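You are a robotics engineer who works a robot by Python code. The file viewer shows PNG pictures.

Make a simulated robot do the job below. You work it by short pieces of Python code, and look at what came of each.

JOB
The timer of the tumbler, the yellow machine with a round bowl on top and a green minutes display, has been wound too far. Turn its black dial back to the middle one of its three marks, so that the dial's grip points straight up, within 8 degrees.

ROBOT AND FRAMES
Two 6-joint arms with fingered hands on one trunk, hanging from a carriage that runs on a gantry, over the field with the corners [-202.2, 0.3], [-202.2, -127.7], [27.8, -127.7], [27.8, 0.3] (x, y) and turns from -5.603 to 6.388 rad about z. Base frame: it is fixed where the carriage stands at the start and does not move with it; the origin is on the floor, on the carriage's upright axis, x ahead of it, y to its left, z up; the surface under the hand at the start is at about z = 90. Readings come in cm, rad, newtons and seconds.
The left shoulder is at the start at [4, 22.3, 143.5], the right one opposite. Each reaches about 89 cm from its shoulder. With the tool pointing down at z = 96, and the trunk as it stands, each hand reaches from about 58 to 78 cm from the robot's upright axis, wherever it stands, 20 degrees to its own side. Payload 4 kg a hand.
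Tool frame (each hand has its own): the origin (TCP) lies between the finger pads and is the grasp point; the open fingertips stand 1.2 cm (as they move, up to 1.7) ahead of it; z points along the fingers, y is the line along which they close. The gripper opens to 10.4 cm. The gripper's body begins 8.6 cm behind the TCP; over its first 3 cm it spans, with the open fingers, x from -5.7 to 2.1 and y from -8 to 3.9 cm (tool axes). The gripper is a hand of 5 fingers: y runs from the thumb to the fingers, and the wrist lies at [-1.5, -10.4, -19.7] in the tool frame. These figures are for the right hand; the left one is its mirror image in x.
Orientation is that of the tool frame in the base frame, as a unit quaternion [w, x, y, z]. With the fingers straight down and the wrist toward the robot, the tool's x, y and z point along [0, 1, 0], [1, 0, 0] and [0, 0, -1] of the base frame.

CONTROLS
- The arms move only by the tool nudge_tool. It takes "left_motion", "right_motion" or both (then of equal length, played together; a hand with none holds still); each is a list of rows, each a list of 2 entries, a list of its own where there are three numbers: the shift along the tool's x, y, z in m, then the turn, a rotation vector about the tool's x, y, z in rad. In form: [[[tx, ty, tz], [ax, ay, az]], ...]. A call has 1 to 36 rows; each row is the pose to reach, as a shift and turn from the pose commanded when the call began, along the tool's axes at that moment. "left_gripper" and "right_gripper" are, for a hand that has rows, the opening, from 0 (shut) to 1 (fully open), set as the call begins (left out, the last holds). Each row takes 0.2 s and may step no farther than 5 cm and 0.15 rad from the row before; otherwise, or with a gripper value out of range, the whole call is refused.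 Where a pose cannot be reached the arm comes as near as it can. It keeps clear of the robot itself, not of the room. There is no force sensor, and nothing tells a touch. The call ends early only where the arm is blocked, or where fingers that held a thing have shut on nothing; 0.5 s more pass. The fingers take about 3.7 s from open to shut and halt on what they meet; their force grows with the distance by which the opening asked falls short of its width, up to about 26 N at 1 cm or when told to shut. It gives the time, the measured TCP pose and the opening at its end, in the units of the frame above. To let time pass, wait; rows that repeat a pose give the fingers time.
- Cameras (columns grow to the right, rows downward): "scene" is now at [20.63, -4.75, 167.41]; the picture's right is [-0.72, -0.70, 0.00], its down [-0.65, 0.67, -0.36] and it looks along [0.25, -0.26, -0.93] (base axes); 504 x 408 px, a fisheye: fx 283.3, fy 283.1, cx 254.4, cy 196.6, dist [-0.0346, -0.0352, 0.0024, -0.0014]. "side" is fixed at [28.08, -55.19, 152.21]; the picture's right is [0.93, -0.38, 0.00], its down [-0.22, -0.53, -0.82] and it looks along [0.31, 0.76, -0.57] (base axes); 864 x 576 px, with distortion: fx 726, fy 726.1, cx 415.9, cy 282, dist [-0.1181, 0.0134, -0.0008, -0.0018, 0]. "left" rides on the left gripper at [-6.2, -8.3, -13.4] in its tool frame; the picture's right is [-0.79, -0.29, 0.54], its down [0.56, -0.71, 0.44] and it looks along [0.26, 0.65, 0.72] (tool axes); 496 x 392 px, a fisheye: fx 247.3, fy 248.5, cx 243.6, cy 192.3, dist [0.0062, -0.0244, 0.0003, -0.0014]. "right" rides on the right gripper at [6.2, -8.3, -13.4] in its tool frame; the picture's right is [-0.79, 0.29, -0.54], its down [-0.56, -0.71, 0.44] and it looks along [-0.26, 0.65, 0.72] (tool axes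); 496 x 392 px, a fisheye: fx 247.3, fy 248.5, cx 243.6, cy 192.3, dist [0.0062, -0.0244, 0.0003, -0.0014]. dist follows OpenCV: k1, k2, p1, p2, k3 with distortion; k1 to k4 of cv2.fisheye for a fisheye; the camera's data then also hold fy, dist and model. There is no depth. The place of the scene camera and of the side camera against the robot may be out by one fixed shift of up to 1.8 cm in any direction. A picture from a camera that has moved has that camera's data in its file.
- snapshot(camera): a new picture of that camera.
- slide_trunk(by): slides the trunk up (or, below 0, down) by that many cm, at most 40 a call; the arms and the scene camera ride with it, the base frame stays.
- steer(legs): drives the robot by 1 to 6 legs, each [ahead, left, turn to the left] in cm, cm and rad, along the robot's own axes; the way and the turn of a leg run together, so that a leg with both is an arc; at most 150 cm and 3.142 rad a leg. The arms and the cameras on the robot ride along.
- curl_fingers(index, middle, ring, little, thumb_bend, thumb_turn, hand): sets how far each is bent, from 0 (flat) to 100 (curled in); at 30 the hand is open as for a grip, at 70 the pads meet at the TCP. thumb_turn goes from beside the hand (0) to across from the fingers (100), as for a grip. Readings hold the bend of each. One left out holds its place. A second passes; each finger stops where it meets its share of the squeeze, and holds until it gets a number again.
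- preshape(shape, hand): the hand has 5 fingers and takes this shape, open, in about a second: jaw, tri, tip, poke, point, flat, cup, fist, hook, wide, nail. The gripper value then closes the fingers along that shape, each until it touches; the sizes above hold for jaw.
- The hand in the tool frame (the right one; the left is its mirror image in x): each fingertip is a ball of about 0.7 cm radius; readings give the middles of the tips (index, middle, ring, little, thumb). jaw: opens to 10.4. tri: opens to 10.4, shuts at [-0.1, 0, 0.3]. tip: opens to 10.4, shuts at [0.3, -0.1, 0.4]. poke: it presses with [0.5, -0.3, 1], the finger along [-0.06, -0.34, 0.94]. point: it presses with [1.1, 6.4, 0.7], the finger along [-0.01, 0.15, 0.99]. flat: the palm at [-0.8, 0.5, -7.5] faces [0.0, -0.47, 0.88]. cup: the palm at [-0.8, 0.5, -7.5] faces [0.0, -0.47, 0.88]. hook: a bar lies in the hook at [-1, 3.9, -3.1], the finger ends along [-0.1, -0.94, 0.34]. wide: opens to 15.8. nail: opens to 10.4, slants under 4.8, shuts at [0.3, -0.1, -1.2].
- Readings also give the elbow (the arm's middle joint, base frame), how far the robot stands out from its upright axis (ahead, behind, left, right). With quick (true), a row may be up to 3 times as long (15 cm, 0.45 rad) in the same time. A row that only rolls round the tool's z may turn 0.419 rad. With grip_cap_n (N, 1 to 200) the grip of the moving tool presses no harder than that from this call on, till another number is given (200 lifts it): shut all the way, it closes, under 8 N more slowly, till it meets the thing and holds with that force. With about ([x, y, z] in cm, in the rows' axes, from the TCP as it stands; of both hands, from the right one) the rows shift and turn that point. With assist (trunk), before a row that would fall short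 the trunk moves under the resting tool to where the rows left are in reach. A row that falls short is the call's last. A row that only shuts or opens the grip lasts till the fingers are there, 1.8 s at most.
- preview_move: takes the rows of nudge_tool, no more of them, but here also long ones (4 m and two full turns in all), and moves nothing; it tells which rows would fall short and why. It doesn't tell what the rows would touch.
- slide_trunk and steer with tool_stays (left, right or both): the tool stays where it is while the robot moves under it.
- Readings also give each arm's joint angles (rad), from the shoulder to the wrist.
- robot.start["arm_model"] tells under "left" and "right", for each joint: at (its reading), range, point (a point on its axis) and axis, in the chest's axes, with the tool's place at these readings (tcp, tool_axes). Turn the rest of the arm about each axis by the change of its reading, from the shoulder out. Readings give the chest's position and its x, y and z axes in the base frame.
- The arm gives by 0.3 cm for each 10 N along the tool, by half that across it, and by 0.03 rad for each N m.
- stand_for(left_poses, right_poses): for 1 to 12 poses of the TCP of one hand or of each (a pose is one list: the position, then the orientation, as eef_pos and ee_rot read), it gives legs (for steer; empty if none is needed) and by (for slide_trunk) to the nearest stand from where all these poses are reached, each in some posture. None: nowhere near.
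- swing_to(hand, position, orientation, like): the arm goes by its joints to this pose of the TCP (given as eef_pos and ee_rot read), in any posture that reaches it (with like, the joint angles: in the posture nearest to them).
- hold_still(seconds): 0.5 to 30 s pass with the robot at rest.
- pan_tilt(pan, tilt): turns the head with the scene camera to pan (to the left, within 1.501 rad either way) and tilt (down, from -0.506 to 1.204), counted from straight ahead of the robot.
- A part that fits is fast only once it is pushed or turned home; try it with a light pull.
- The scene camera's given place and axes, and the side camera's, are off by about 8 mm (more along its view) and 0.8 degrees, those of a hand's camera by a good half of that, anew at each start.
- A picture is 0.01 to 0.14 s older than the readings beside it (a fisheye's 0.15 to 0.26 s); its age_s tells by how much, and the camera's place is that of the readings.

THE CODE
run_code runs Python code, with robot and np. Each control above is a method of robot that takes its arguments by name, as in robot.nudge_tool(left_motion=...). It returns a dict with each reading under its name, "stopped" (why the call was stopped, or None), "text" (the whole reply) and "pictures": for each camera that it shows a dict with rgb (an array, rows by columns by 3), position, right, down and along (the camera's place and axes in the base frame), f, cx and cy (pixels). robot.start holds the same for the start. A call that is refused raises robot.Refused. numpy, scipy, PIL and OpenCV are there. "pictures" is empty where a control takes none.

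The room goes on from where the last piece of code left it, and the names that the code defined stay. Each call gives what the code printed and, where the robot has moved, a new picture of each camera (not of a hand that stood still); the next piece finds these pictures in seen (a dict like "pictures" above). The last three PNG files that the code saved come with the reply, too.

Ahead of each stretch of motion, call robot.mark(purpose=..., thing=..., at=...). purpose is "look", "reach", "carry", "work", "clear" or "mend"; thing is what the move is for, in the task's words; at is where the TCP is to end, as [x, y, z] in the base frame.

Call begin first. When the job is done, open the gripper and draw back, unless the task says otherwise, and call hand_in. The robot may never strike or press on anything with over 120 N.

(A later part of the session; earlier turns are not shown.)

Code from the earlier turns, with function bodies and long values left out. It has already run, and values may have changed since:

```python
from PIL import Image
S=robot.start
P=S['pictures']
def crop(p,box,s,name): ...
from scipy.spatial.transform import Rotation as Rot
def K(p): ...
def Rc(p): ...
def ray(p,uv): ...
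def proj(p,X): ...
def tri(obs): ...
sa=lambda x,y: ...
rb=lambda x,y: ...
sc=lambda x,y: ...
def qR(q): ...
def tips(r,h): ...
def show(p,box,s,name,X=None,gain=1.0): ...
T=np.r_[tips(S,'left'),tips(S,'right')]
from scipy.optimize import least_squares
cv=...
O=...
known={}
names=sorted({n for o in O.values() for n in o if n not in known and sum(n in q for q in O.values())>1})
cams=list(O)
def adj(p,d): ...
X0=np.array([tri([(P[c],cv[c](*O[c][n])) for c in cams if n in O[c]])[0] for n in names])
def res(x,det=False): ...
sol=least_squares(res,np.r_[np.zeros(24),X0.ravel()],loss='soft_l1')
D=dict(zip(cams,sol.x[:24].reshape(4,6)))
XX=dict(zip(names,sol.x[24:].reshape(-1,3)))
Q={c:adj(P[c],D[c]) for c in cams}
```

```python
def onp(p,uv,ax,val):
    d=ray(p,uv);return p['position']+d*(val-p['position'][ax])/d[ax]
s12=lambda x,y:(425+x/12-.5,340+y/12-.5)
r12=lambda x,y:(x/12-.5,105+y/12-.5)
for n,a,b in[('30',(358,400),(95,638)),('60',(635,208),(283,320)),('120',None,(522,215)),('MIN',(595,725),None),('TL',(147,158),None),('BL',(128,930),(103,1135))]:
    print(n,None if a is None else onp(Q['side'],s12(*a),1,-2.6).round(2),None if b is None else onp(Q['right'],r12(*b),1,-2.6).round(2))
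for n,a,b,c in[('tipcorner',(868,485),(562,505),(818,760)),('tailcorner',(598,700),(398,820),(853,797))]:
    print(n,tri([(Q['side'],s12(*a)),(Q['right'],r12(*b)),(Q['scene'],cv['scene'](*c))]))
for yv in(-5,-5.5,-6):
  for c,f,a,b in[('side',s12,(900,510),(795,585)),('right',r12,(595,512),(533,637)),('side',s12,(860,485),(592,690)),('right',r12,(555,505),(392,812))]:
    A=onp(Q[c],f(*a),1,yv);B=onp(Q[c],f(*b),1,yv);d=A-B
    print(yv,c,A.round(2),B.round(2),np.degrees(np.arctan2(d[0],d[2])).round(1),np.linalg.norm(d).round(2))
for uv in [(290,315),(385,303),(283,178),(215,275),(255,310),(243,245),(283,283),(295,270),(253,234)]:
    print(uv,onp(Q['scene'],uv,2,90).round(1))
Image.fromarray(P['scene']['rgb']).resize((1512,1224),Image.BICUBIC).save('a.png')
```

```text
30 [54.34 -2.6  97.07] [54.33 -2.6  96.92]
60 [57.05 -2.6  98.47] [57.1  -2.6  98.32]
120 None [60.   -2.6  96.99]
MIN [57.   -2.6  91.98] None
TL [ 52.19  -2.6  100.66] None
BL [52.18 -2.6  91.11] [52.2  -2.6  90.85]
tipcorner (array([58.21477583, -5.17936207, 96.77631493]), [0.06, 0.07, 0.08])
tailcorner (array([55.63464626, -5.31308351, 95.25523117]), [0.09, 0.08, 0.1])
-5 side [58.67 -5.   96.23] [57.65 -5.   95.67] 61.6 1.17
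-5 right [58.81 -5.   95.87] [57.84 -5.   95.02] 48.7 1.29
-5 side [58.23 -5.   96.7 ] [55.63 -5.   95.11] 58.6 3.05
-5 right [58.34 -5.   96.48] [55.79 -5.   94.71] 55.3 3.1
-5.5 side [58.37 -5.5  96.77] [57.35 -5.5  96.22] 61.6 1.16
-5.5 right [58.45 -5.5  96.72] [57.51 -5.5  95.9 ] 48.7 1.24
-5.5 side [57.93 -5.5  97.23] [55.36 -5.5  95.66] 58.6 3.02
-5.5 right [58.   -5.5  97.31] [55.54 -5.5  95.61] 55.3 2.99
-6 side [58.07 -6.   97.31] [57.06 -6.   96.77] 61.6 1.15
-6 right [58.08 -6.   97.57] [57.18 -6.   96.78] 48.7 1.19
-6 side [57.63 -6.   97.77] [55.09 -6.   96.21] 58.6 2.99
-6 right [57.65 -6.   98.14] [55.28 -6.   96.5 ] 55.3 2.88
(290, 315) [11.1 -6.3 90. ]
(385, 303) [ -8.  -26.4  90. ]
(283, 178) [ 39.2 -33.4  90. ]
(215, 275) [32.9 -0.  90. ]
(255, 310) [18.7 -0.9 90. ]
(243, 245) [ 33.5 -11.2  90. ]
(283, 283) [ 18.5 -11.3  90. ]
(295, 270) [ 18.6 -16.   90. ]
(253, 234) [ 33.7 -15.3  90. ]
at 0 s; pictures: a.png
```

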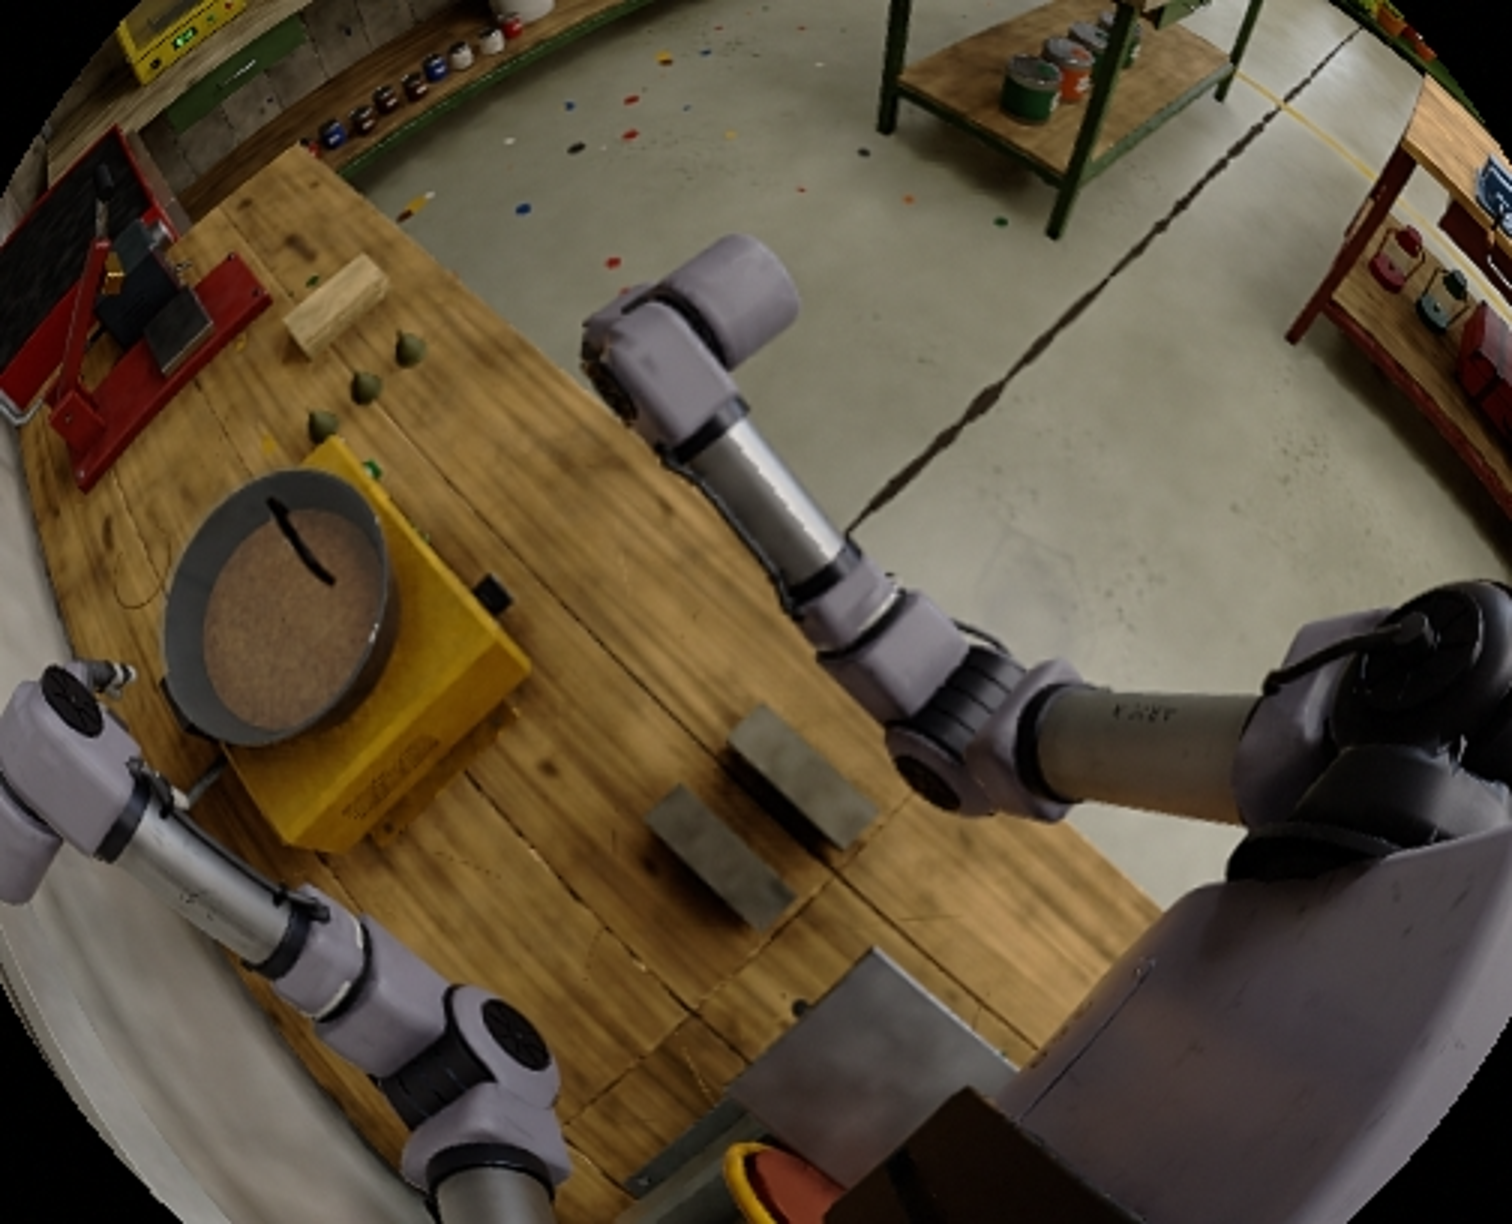

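```python
AM=S['arm_model']['right']
def fk(q,chest=np.array([0,0,143.54])):
    R=np.eye(3);t=np.zeros(3);pts=[];axs=[]
    for a,p,q0,qq in zip(AM['axis'],AM['point'],AM['at'],q):
        a=np.array(a);p=np.array(p);pts.append(R@p+t+chest);axs.append(R@a)
        r=Rot.from_rotvec(a*(qq-q0)).as_matrix();t=t+R@(p-r@p);R=R@r
    return R@np.array(AM['tcp'])+t+chest,R@np.array(AM['tool_axes']).T,np.array(pts),np.array(axs)
rg=np.array(AM['range']);idx=[0,1,3,4,5,6]
def ik(p,R,q0):
    def f(x):
        q=np.zeros(7);q[idx]=x;a,b,_,_=fk(q);return np.r_[a-p,30*Rot.from_matrix(b.T@R).as_rotvec()]
    s=least_squares(f,np.array(q0)[idx],bounds=(rg[idx,0],rg[idx,1]));q=np.zeros(7);q[idx]=s.x;return q,np.linalg.norm(s.fun)
def Rg(th,ph):
    ph=np.radians(ph)
    R=np.array([[0,np.sin(ph),np.cos(ph)],[1,0,0],[0,np.cos(ph),-np.sin(ph)]]).T
    return Rot.from_rotvec([0,np.radians(th),0]).as_matrix()@R
def Rq(R):
    x,y,z,w=Rot.from_matrix(R).as_quat();return [w,x,y,z]
C=np.array([57.05,-4.7,95.6])
for ph in(20,30,40):
    q=np.array(AM['at'])
    for th in(0,30,60):
        q,e=ik(C,Rg(th,ph),q);_,_,pp,ax=fk(q)
        print(ph,th,q.round(2),round(e,2),'elbow',pp[3].round(0),'wrist',pp[5].round(0),ax[5].round(2))
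    print(robot.stand_for(right_poses=[list(C)+Rq(Rg(th,ph)) for th in(0,30,60)])['text'])
```

```text
20 0 [ 0.27 -0.01  0.    1.26  1.24 -0.91 -0.05] 0.0 elbow [ 16. -22. 111.] wrist [ 47. -24. 101.] [-0.04 -0.31 -0.95]
20 30 [ 0.38 -0.05  0.    1.22  0.89 -1.18  0.57] 0.0 elbow [ 20. -21. 113.] wrist [ 51. -24. 105.] [ 0.03 -0.59 -0.81]
20 60 [ 0.6  -0.05  0.    0.9   0.82 -1.44  0.93] 0.0 elbow [ 26. -21. 117.] wrist [ 56. -24. 107.] [-0.03 -0.66 -0.75]
legs: []
by: -30.0
30 0 [ 0.25 -0.07  0.    1.37  0.94 -0.94  0.06] 0.0 elbow [ 15. -20. 111.] wrist [ 47. -23. 104.] [ 0.05 -0.53 -0.85]
30 30 [ 0.42 -0.09  0.    1.22  0.72 -1.27  0.55] 0.0 elbow [ 21. -19. 114.] wrist [ 52. -23. 108.] [ 0.07 -0.7  -0.71]
30 60 [ 0.74 -0.07  0.    0.7   0.72 -1.48  0.8 ] 0.0 elbow [ 29. -20. 120.] wrist [ 59. -23. 109.] [-0.05 -0.72 -0.69]
legs: [[15.0, 0.0, 0.0]]
by: 0.0
40 0 [ 0.24 -0.14  0.    1.44  0.67 -0.99  0.12] 0.0 elbow [ 15. -17. 111.] wrist [ 47. -21. 107.] [ 0.09 -0.69 -0.72]
40 30 [ 0.47 -0.13  0.    1.2   0.54 -1.35  0.51] 0.0 elbow [ 22. -18. 115.] wrist [ 54. -21. 111.] [ 0.1  -0.79 -0.61]
40 60 [ 0.96 -0.1   0.    0.3   0.62 -1.41  0.62] 0.26 elbow [ 34. -19. 127.] wrist [ 62. -21. 111.] [-0.11 -0.79 -0.6 ]
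legs: [[15.0, 0.0, 0.0]]
by: 0.0
at 0 s; pictures: scene, side
```

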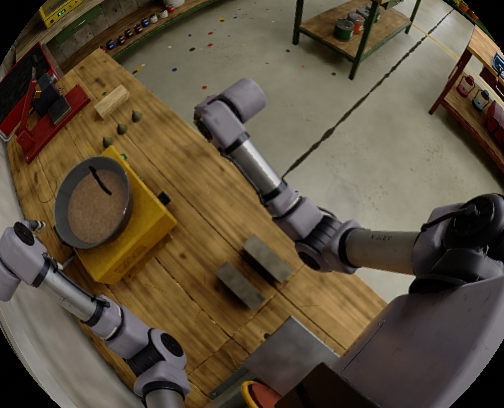

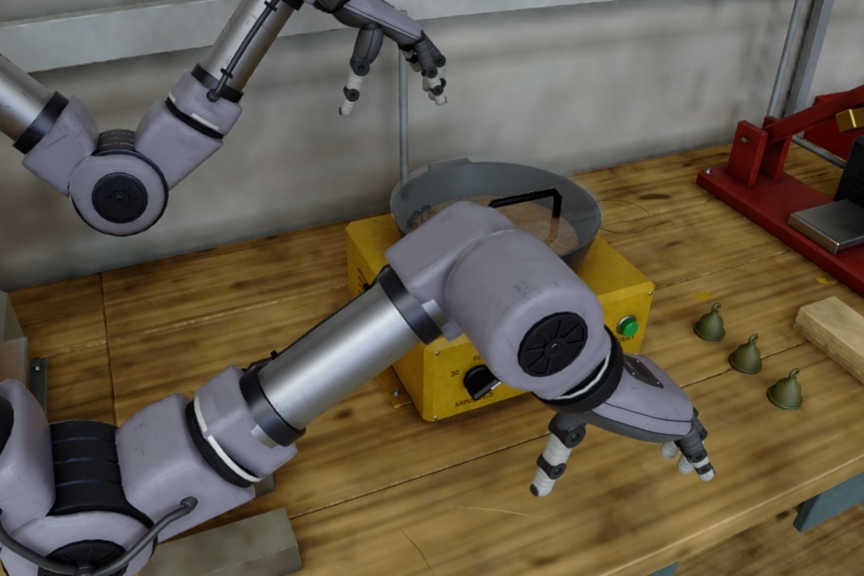

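```python
from scipy.spatial.transform import Slerp
cmd=[np.array(S['right_eef_pos']),qR(S['right_ee_rot'])]
def rows(poses,base=None):
    p0,R0=base or cmd
    return [[(R0.T@(p-p0)/100).tolist(),Rot.from_matrix(R0.T@R).as_rotvec().tolist()] for p,R in poses]
def line(a,b,n,ease=True):
    sl=Slerp([0,1],Rot.from_matrix([a[1],b[1]]));out=[]
    for i in range(1,n+1):
        s=i/n
        if ease:s=s*s*(3-2*s)
        out.append((a[0]+(b[0]-a[0])*s,sl(s).as_matrix()))
    return out
pre=(C+np.array([0,-6,2.5]),Rg(59,30))
path=line(cmd,pre,18)+line(pre,(C,Rg(59,30)),4)+[(C,Rg(t,30)) for t in np.linspace(52,-5,9)]
print(robot.preview_move(right_motion=rows(path))['text'])
robot.mark(purpose='reach',thing="the tumbler's black dial",at=C.tolist())
r=robot.preshape(shape='tri',hand='right');print(r['text'])
```

```text
every row is in reach
right fingertips at the last pose, as now bent (base frame): [[62.6, -3.8, 97.0], [62.9, -4.8, 95.1], [63.0, -6.2, 93.5], [62.7, -9.0, 92.3], [51.1, -4.5, 95.0]]
t: 0.9
left_eef_pos: [57.5, 23.74, 118.06]
left_ee_rot: [0.001, 0.707, 0.707, 0.0]
left_width: 10.37
left_shape: jaw
left_bend: [30.0, 30.0, 30.0, 30.0, 30.0, 98.0]
left_fingertips: [[-1.06, 5.83, 0.28], [1.04, 5.92, 0.44], [3.09, 5.88, -0.04], [5.45, 5.47, -1.76], [-0.05, -5.94, 0.25]]
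left_joint angles: [0.569, -0.115, 0.0, 1.869, -0.119, -1.791, -0.035]
left_elbow: [25.07, 18.19, 116.38]
right_eef_pos: [57.2, -24.87, 105.05]
right_ee_rot: [0.0, 0.707, 0.707, 0.0]
right_width: 10.41
right_shape: tri
right_bend: [30.0, 30.0, 92.0, 92.0, 30.0, 98.0]
right_fingertips: [[1.15, 5.79, 0.27], [-0.99, 5.94, 0.41], [-2.59, -0.7, -5.06], [-4.18, -1.02, -5.47], [-0.08, -5.94, 0.17]]
right_joint angles: [0.342, -0.07, 0.0, 1.747, -0.068, -1.442, -0.012]
right_elbow: [18.32, -19.79, 112.36]
trunk travel left (down, up): [-60.8, 19.2]
robot x, y, heading: [-0.03, 0.3, 0.002]
stands out: [65.2, 9.4, 30.0, 31.0]
chest position: [0.01, -0.06, 143.54]
chest axes: [[1.0, 0.0, 0.0], [0.0, 1.0, 0.0], [0.0, 0.0, 1.0]]
head pan, tilt: [-0.798, 1.201]
at 1 s; pictures: scene, side
```

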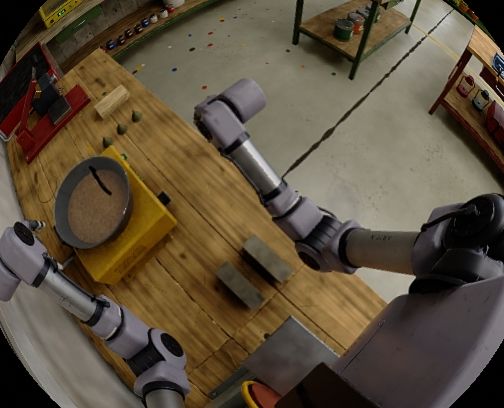

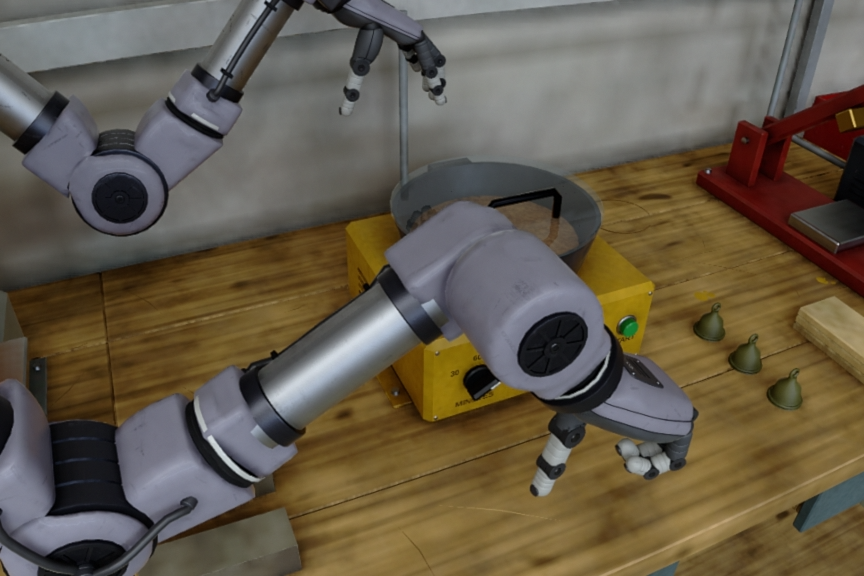

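```python
q=adj(seen['side'],D['side'])
show(q,(520,340,730,510),6,'a.png',tips(r,'right'),1.5)
```

```text
at 1 s; pictures: a.png
```

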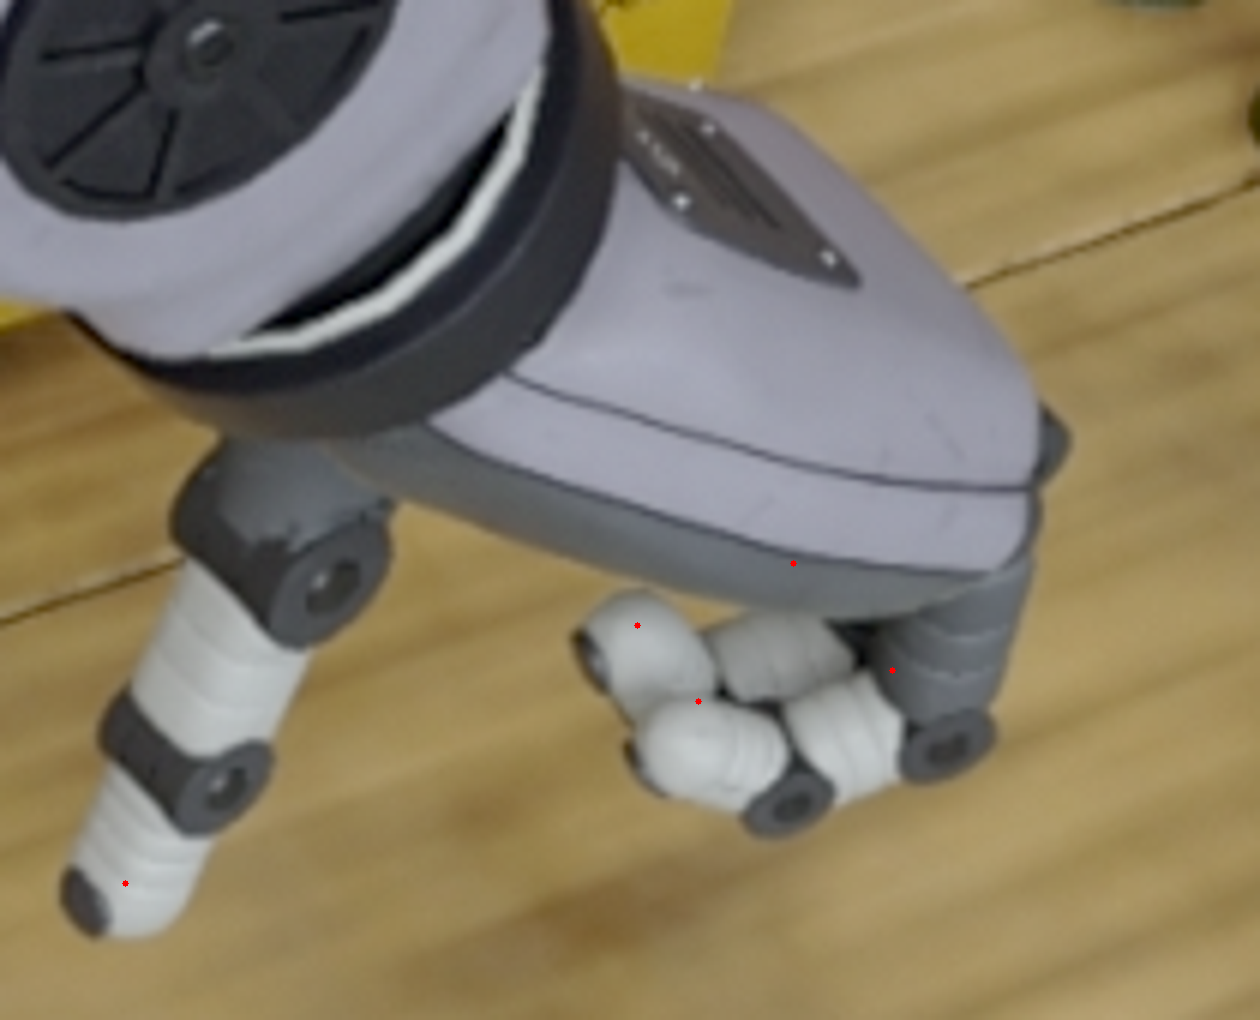

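```python
f6=lambda x,y:(520+x/6-.5,340+y/6-.5)
p0,R0=cmd
for n,uv,x in[('lPIP',(947,748),-5.4),('lDIP',(790,802),-5.1),('ltip',(690,745),-4.2),('lMCP',(1000,570),-5.5)]:
    X=onp(q,f6(*uv),1,p0[1]+x);print(n,(R0.T@(X-p0)).round(2))
sph={'lPIP':([-4.7,2.4,-3.0],.95),'lDIP':([-4.4,0,-3.2],.9),'lMCP':([-4.8,2.9,-6.8],1.1),'rPIP':([-2.9,2.8,-2.2],1.0),'mPIP':([-1,3.7,-3.2],1.0),'mDIP':([-1,2.4,-1.2],.9)}
for ph in(20,25,30,35):
    print(ph,{n:round(min((C+Rg(t,ph)@np.array(c))[2]-rr-90 for t in range(-6,61,3)),2) for n,(c,rr) in sph.items()})
```

```text
lPIP [-5.4   2.11 -4.42]
lDIP [-5.1   0.02 -4.09]
ltip [-4.2  -0.95 -4.64]
lMCP [-5.5   1.88 -7.79]
20 {'lPIP': np.float64(0.5), 'lDIP': np.float64(1.66), 'lMCP': np.float64(0.87), 'rPIP': np.float64(1.18), 'mPIP': np.float64(1.47), 'mDIP': np.float64(2.36)}
25 {'lPIP': np.float64(0.81), 'lDIP': np.float64(2.06), 'lMCP': np.float64(1.25), 'rPIP': np.float64(1.33), 'mPIP': np.float64(1.62), 'mDIP': np.float64(2.42)}
30 {'lPIP': np.float64(1.13), 'lDIP': np.float64(2.49), 'lMCP': np.float64(1.61), 'rPIP': np.float64(1.47), 'mPIP': np.float64(1.76), 'mDIP': np.float64(2.49)}
35 {'lPIP': np.float64(1.44), 'lDIP': np.float64(2.93), 'lMCP': np.float64(1.97), 'rPIP': np.float64(1.62), 'mPIP': np.float64(1.9), 'mDIP': np.float64(2.56)}
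at 1 s; pictures: none, as the robot has not moved
```

```python
PH=25
def go(poses,**k):
    global cmd
    r=robot.nudge_tool(right_motion=rows(poses),**k)
    cmd=[poses[-1][0].copy(),poses[-1][1].copy()]
    print('stopped',r['stopped'])
    for a in r:
        if a.startswith('right') or a in('t','chest position'):print(a,r[a])
    print('err',(np.array(r['right_eef_pos'])-cmd[0]).round(2),np.degrees(Rot.from_matrix(qR(r['right_ee_rot'])@cmd[1].T).as_rotvec()).round(2))
    return r
pre=(C+np.array([0,-4.5,0.8]),Rg(58,PH))
path=line(cmd,pre,18)
pv=robot.preview_move(right_motion=rows(path));print(pv['text'])
assert 'every row' in pv['text']
robot.mark(purpose='reach',thing="the tumbler's black dial",at=pre[0].tolist())
r=go(path,right_gripper=0.36)
```

```text
every row is in reach
right fingertips at the last pose, as now bent (base frame): [[60.7, -8.4, 92.0], [59.1, -9.2, 90.9], [56.3, -14.8, 97.0], [55.1, -15.9, 96.6], [53.7, -9.0, 101.4]]
stopped None
t 4.8
right_eef_pos [56.94, -9.09, 96.37]
right_ee_rot [-0.621, 0.706, 0.337, 0.042]
right_width 3.86
right_shape tri
right_bend [56.0, 56.0, 95.0, 96.0, 54.0, 100.0]
right_fingertips [[0.78, 2.61, 0.51], [-1.01, 2.59, 0.38], [-2.59, -0.75, -5.5], [-4.24, -1.0, -6.26], [-0.06, -2.55, 0.26]]
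right_joint angles [0.632, 0.019, 0.0, 0.906, 0.824, -1.525, 0.846]
right_elbow [26.93, -23.01, 117.59]
right joints allow a turn about the tool's z of [0.524, -0.873]
chest position [0.02, -0.05, 143.54]
err [-0.11  0.11 -0.03] [-0.09  0.11  0.04]
at 5 s; pictures: scene, right, side
```

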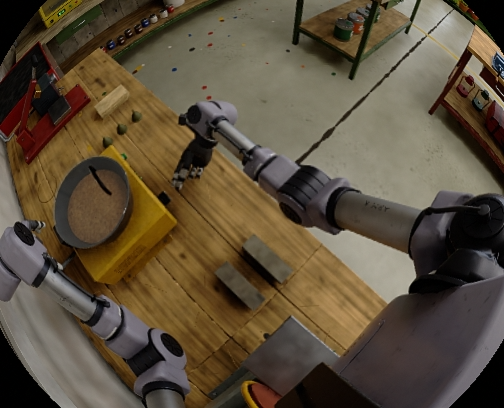

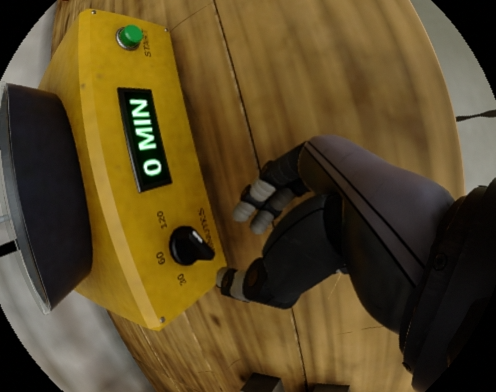

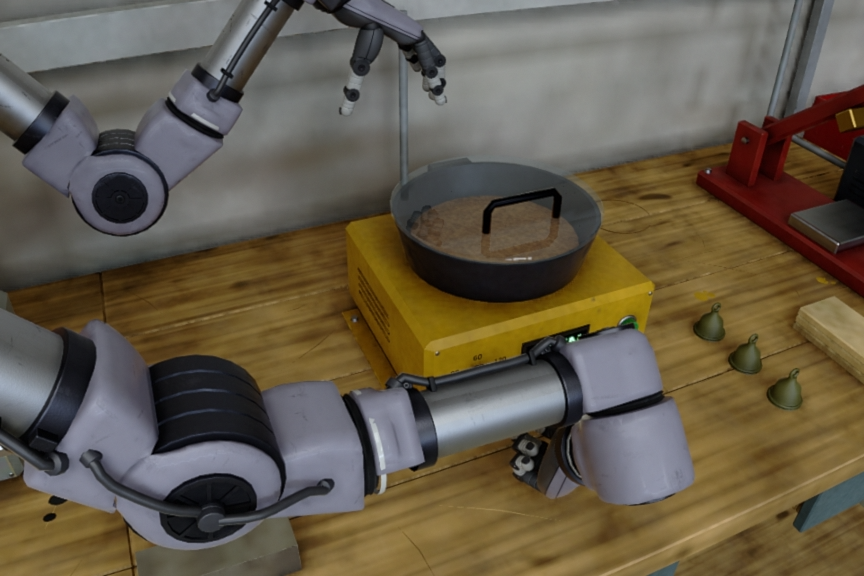

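```python
P1=dict(seen);r1=r
q1=adj(P1['right'],D['right'])
print(q1['position'])
XX['TL']=np.array([52.19,-2.6,100.66])
show(q1,(140,190,300,340),8,'a.png',np.r_[tips(r,'right'),[XX[n] for n in('TL','BL')],[[54.34,-2.6,97.0],[57.07,-2.6,98.4],[60,-2.6,97]]],1.7)
show(q1,(70,0,200,110),8,'b.png',[XX[n] for n in('TR','BR','green')],1.4)
show(adj(P1['scene'],D['scene']),(140,130,230,230),10,'c.png',tips(r,'right'),1.5)
```

```text
[ 62.31816508 -19.26309943 109.45094001]
at 5 s; pictures: a.png, b.png, c.png
```

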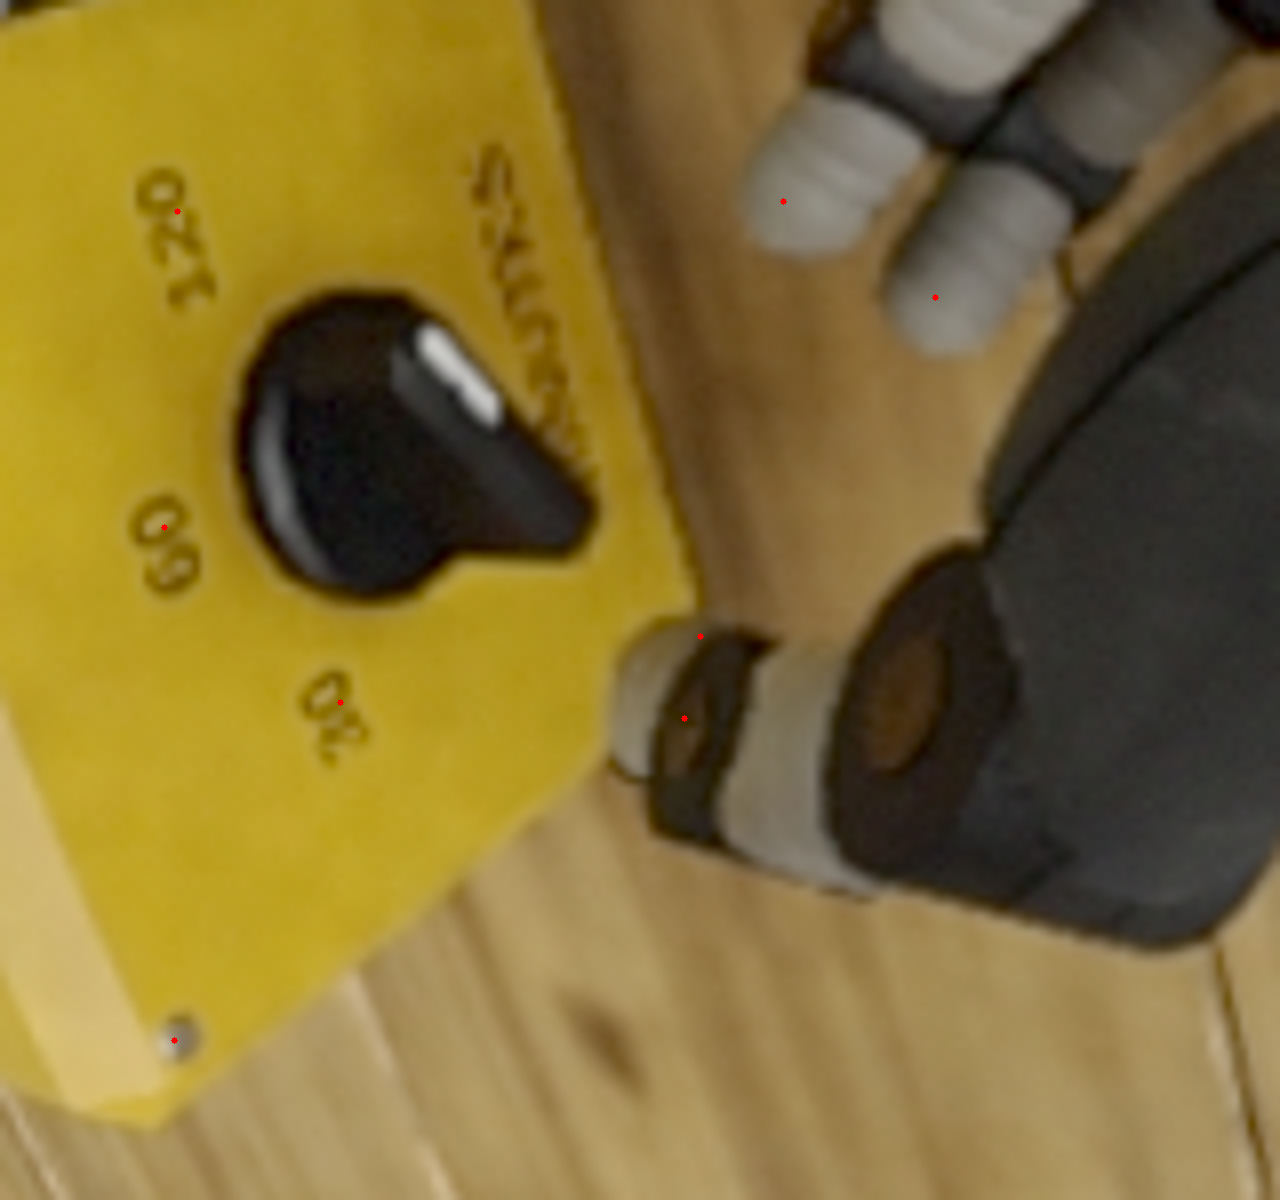

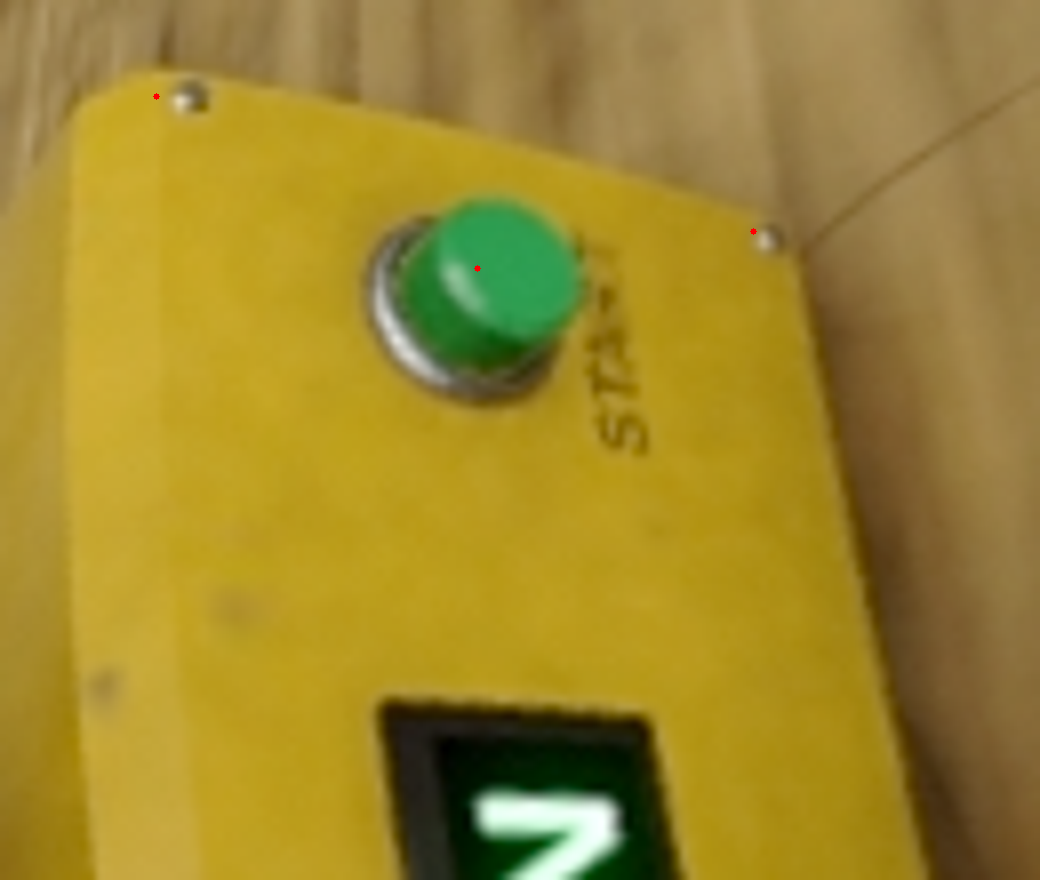

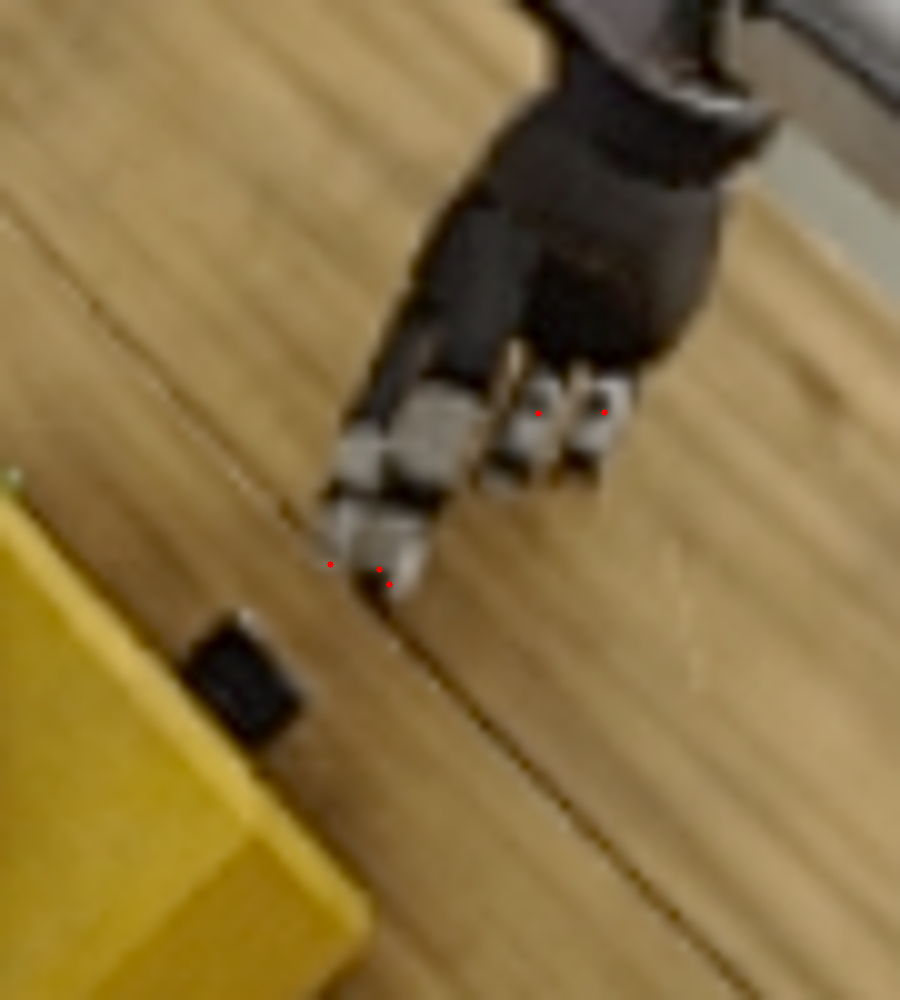

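```python
a8=lambda x,y:(140+x/8-.5,190+y/8-.5);b8=lambda x,y:(70+x/8-.5,y/8-.5);c10=lambda x,y:(140+x/10-.5,130+y/10-.5)
V=[[c,P[c],{n:cv[c](*uv) for n,uv in O[c].items() if not(c=='side' and n=='w3')}] for c in cams]
V[0][2].update(TL=s12(147,158),m30=s12(358,400),m60=s12(635,208),wa=s12(900,510),wb=s12(795,585))
V[2][2].update(m30=r12(95,638),m60=r12(283,320),m120=r12(522,215),wa=r12(595,512),wb=r12(533,637))
V.append(['right',P1['right'],dict(TL=a8(180,1038),m30=a8(335,718),m60=a8(166,546),m120=a8(175,240),wa=a8(424,332),wb=a8(496,418),k2=a8(603,1040),TR=b8(190,98),BR=b8(768,240),green=b8(510,268),Si=a8(803,198),Sm=a8(943,298),St=a8(685,700))])
V.append(['scene',P1['scene'],dict(St=c10(385,575),Si=c10(342,545),Sr=c10(535,405),Sl=c10(603,405),wa=c10(243,615))])
for n,X in zip('imrlt',tips(r1,'right')):known['S'+n]=X
names=sorted({n for v in V for n in v[2] if n not in known})
X0=np.array([tri([(adj(v[1],D[v[0]]),v[2][n]) for v in V if n in v[2]])[0] for n in names])
def res2(x,det=False):
    Dd=dict(zip(cams,x[:24].reshape(4,6)));E=x[24:36].reshape(2,6);X=dict(zip(names,x[36:].reshape(-1,3)));X.update(known);r=[]
    for i,(c,p,o) in enumerate(V):
        q=adj(p,Dd[c]+(E[0] if i==2 else E[1] if i==4 else 0));ns=list(o);e=proj(q,[X[n] for n in ns])-np.array([o[n] for n in ns])
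        if det: print(c,{n:float(v) for n,v in zip(ns,np.hypot(*e.T).round(1)) if v>.8})
        w=np.array([(2.5 if c in('left','right') else 1.2) if n in known else .5 for n in ns])
        r+=list((e/w[:,None]).ravel())
    for c,d in Dd.items():
        s=(1.2,.012) if c in('side','scene') else(.35,.007)
        r+=list(d[:3]/s[0])+list(d[3:]/s[1])
    r+=list((E[:,:3]/.05).ravel())+list((E[:,3:]/.002).ravel())
    r+=[(X['TL'][2]-X['TR'][2])/.05,(X['BL'][2]-X['BR'][2])/.05]+list((X['TL']-X['BL'])[:2]/.05)+list((X['TR']-X['BR'])[:2]/.05)
    return np.array(r)
sol=least_squares(res2,np.r_[np.concatenate([D[c] for c in cams]),np.zeros(12),X0.ravel()],loss='soft_l1');res2(sol.x,True)
D=dict(zip(cams,sol.x[:24].reshape(4,6)));E=sol.x[24:36].reshape(2,6);XX=dict(zip(names,sol.x[36:].reshape(-1,3)))
for c in D:print(c,D[c].round(3))
print(E.round(3))
for n in('TL','BL','TR','BR','m30','m60','m120','wa','wb','k2','y1','k1'):print(n,XX[n].round(2))
d=XX['wa']-XX['wb'];print(np.degrees(np.arctan2(d[0],d[2])))
def dial(cx,cz,th,yp,yd,yf,R=1.7,L=1.6,w=.5):
    t=np.linspace(0,2*np.pi,24,endpoint=False);g=np.array([np.sin(np.radians(th)),0,np.cos(np.radians(th))]);n=np.array([-g[2],0,g[0]])
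    o=[np.c_[cx+R*np.cos(t),0*t+y,cz+R*np.sin(t)] for y in(yp,yd)]
    o+=[[np.array([cx,yf,cz])+g*a+n*b for a in np.linspace(-L,L,7) for b in(-w,w)]]
    return np.concatenate(o)
q1=adj(P1['right'],D['right']+E[1]);yp=XX['m60'][1]
M=dial(XX['m60'][0],95.5,58,yp,yp-.6,XX['wa'][1]+.2)
show(q1,(155,210,230,280),14,'a.png',M,2.0)
show(adj(P['side'],D['side']),(445,345,515,415),14,'b.png',M,2.0)
show(adj(P['right'],D['right']+E[0]),(0,120,70,190),14,'c.png',M,2.0)
```

```text
side {'Rt': 2.1}
left {'Lt': 1.5, 'Lm': 0.9}
right {'b3': 0.9, 'Rt': 3.2, 'Rr': 2.1}
scene {'Li': 0.9}
right {'Si': 2.9, 'Sm': 1.8, 'St': 1.5}
scene {'Si': 1.8, 'Sr': 1.0}
side [-2.600e-02  1.008e+00  8.500e-01 -1.000e-02  2.000e-03  1.000e-03]
left [-0.143  0.301 -0.253 -0.     0.003  0.004]
right [ 0.344 -0.366 -0.652 -0.004 -0.004 -0.015]
scene [-1.003  1.464  1.318 -0.011 -0.01  -0.002]
[[-0.012 -0.025  0.021 -0.001 -0.001  0.001]
 [ 0.017  0.018 -0.029  0.     0.001 -0.002]]
TL [ 52.07  -2.64 100.68]
BL [52.06 -2.65 91.08]
TR [ 79.76  -2.46 100.67]
BR [79.74 -2.43 91.09]
m30 [54.16 -2.72 97.24]
m60 [56.88 -2.74 98.63]
m120 [59.73 -2.72 97.29]
wa [58.38 -5.33 96.62]
wb [57.3  -5.52 96.2 ]
k2 [43.16  3.11 90.04]
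y1 [98.26  5.67 89.46]
k1 [109.7   32.14  89.93]
69.18107710258124
at 5 s; pictures: a.png, b.png, c.png
```

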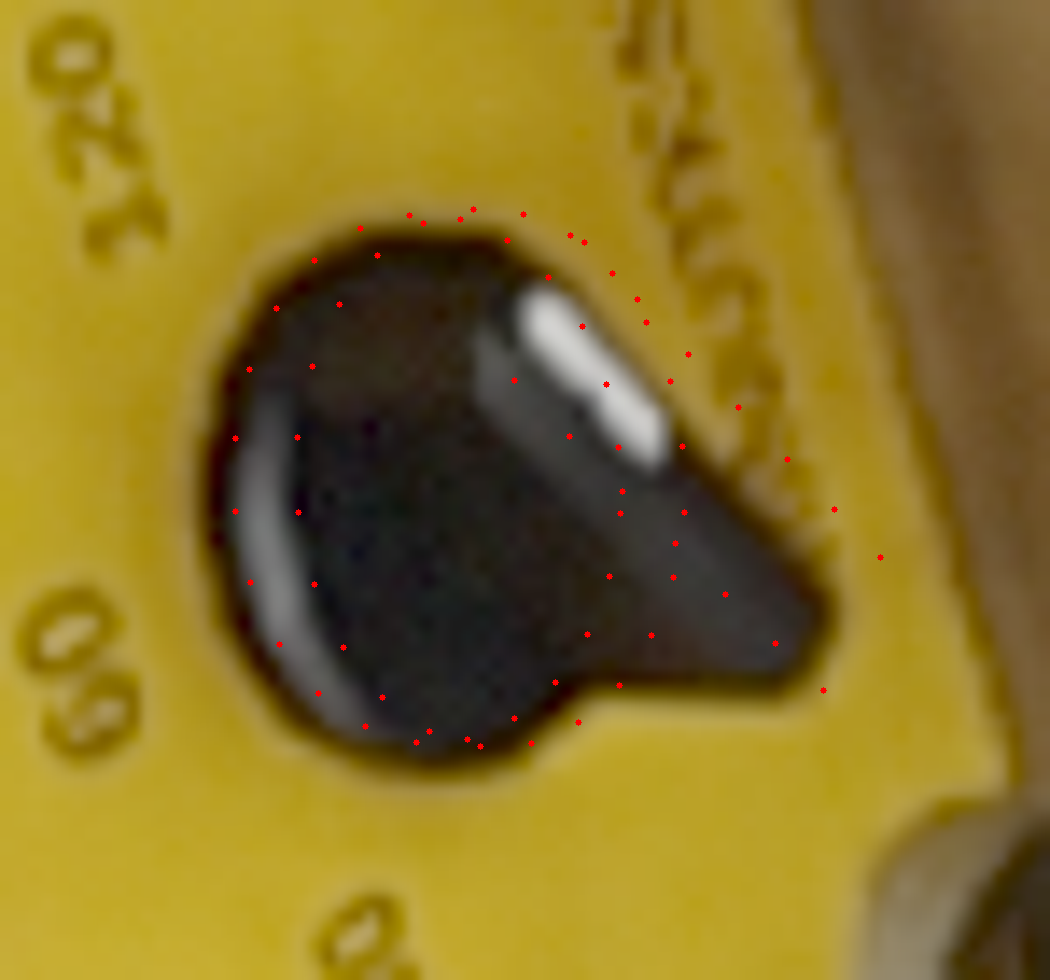

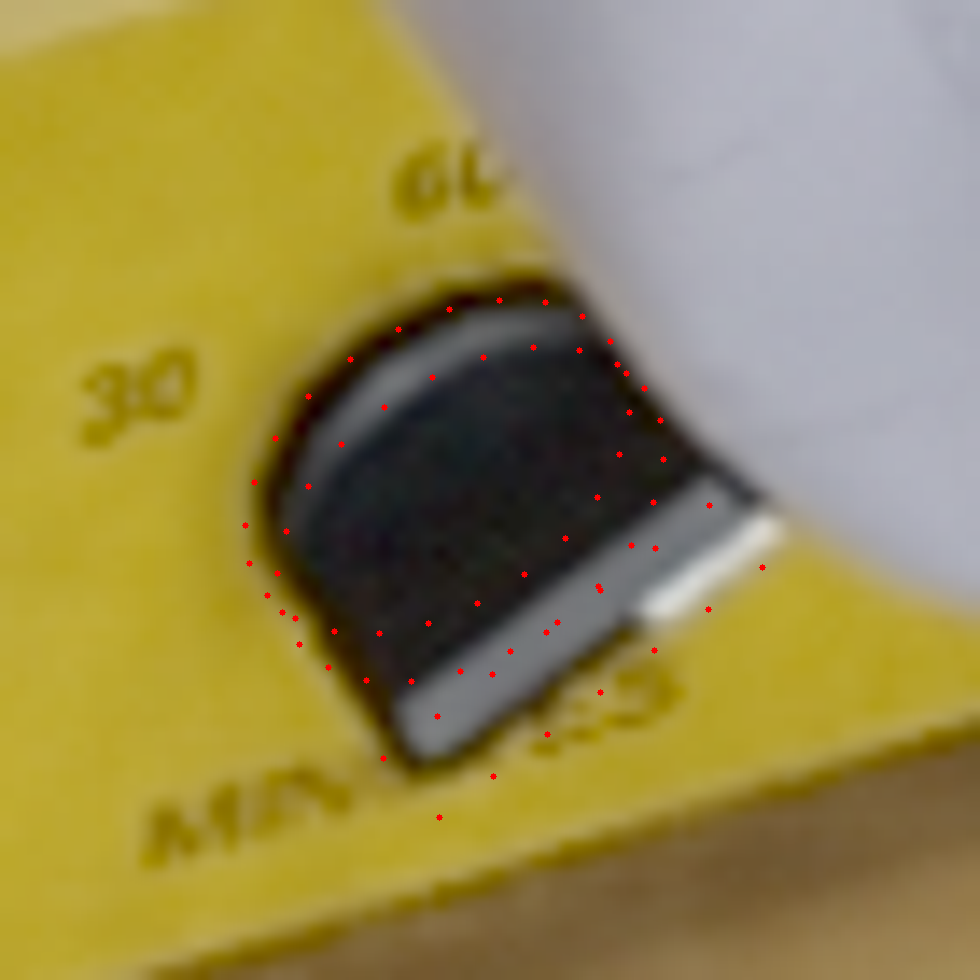

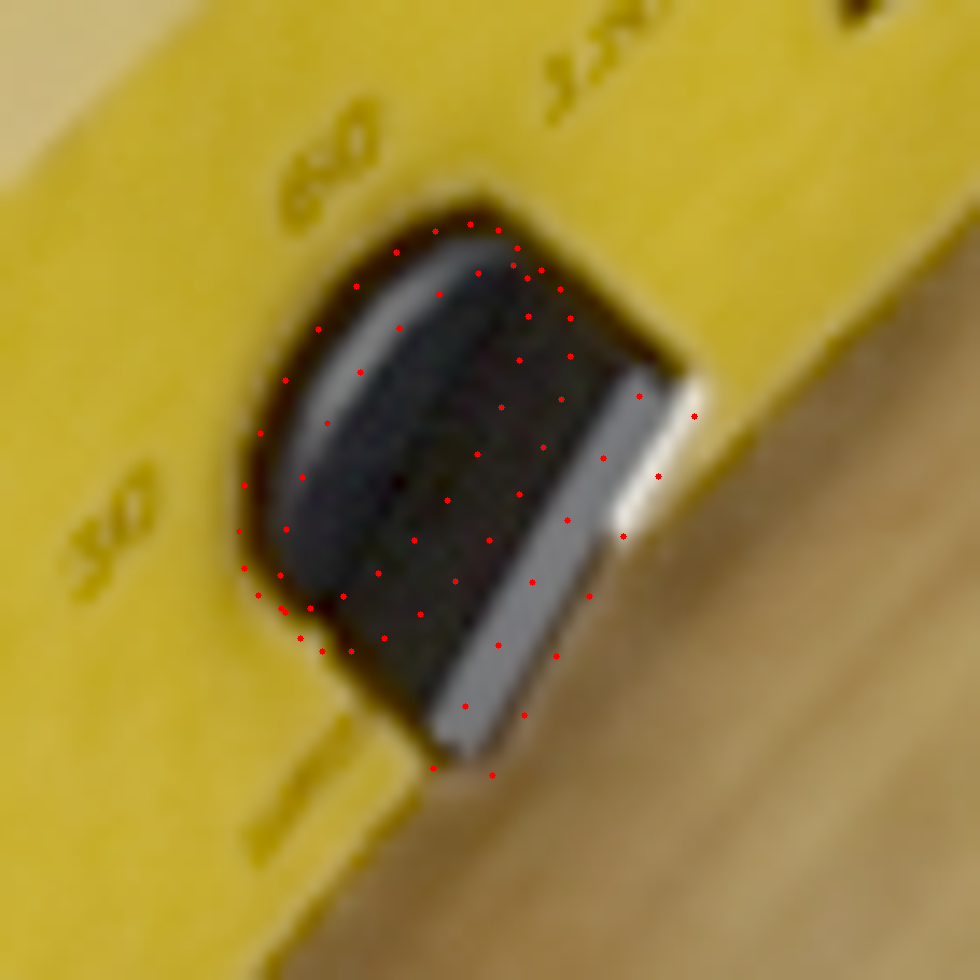

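```python
C=np.array([56.93,-4.82,95.85])
def gp(th,dy=0):
    g=np.array([np.sin(np.radians(th)),0,np.cos(np.radians(th))])
    return (C+.25*g+np.array([0,dy,0]),Rg(th,PH))
M=dial(56.92,95.85,59,-2.7,-3.3,-5.05,R=1.65,L=1.6,w=.45)
show(q1,(155,210,230,280),10,'a.png',M,2.0)
robot.mark(purpose='reach',thing="the tumbler's black dial",at=gp(59)[0].tolist())
r=go(line(cmd,gp(59),6))
```

```text
stopped None
t 6.4
right_eef_pos [56.88, -4.65, 95.96]
right_ee_rot [-0.623, 0.706, 0.334, 0.037]
right_width 3.86
right_shape tri
right_bend [56.0, 56.0, 95.0, 96.0, 54.0, 100.0]
right_fingertips [[0.78, 2.61, 0.51], [-1.01, 2.59, 0.38], [-2.59, -0.75, -5.5], [-4.24, -1.0, -6.26], [-0.06, -2.55, 0.26]]
right_joint angles [0.646, -0.059, 0.0, 0.864, 0.761, -1.48, 0.871]
right_elbow [27.11, -20.43, 117.85]
right joints allow a turn about the tool's z of [0.349, -0.873]
chest position [0.01, -0.06, 143.54]
err [-0.26  0.17 -0.02] [-0.11 -0.2   0.16]
at 6 s; pictures: scene, right, side, a.png
```

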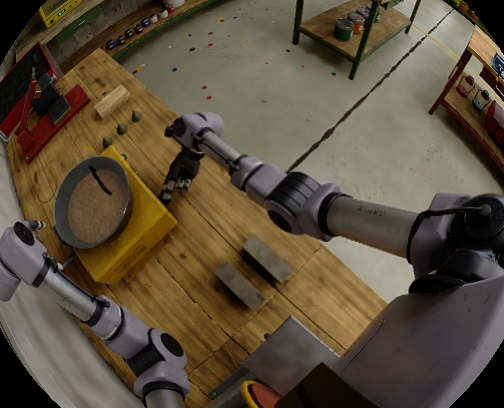

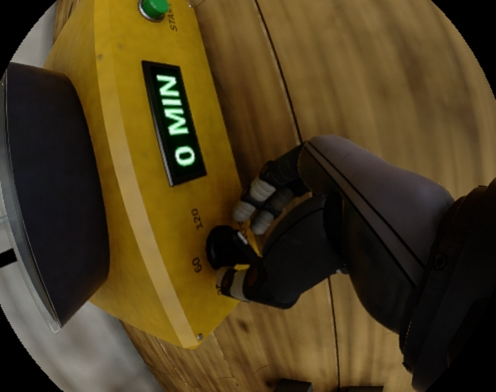

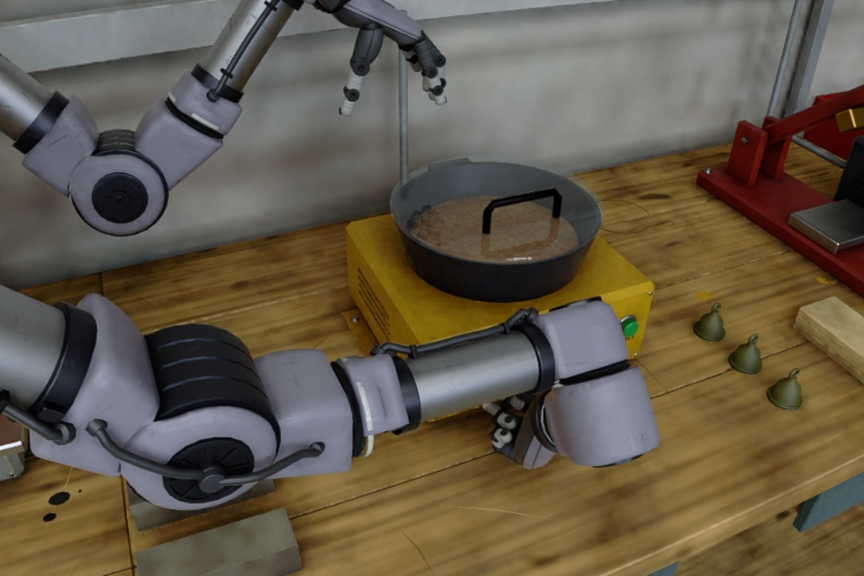

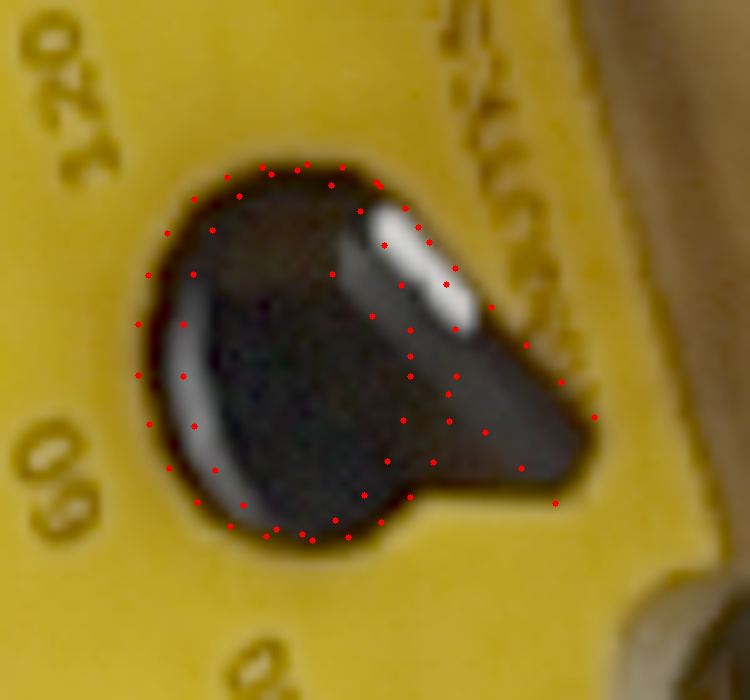

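```python
P2=dict(seen);r2=r
q2=adj(P2['right'],D['right']+E[1])
print(tips(r,'right').round(2))
print(fk(np.array(r['right_joint angles']))[0].round(2),fk(np.array(r1['right_joint angles']))[0].round(2))
show(q2,(175,170,305,350),7,'a.png',np.r_[M,[XX[n] for n in('TL','m60','m120')],tips(r,'right')],2.0)
show(adj(P2['scene'],D['scene']),(145,160,205,220),14,'c.png',tips(r,'right'),1.8)
```

```text
[[ 58.65  -3.86  93.98]
 [ 57.3   -4.74  93.19]
 [ 56.49 -10.73  96.6 ]
 [ 55.36 -12.12  96.21]
 [ 55.42  -4.44  98.06]]
[57.02 -4.82 95.94] [56.93 -9.2  96.41]
at 6 s; pictures: a.png, c.png
```

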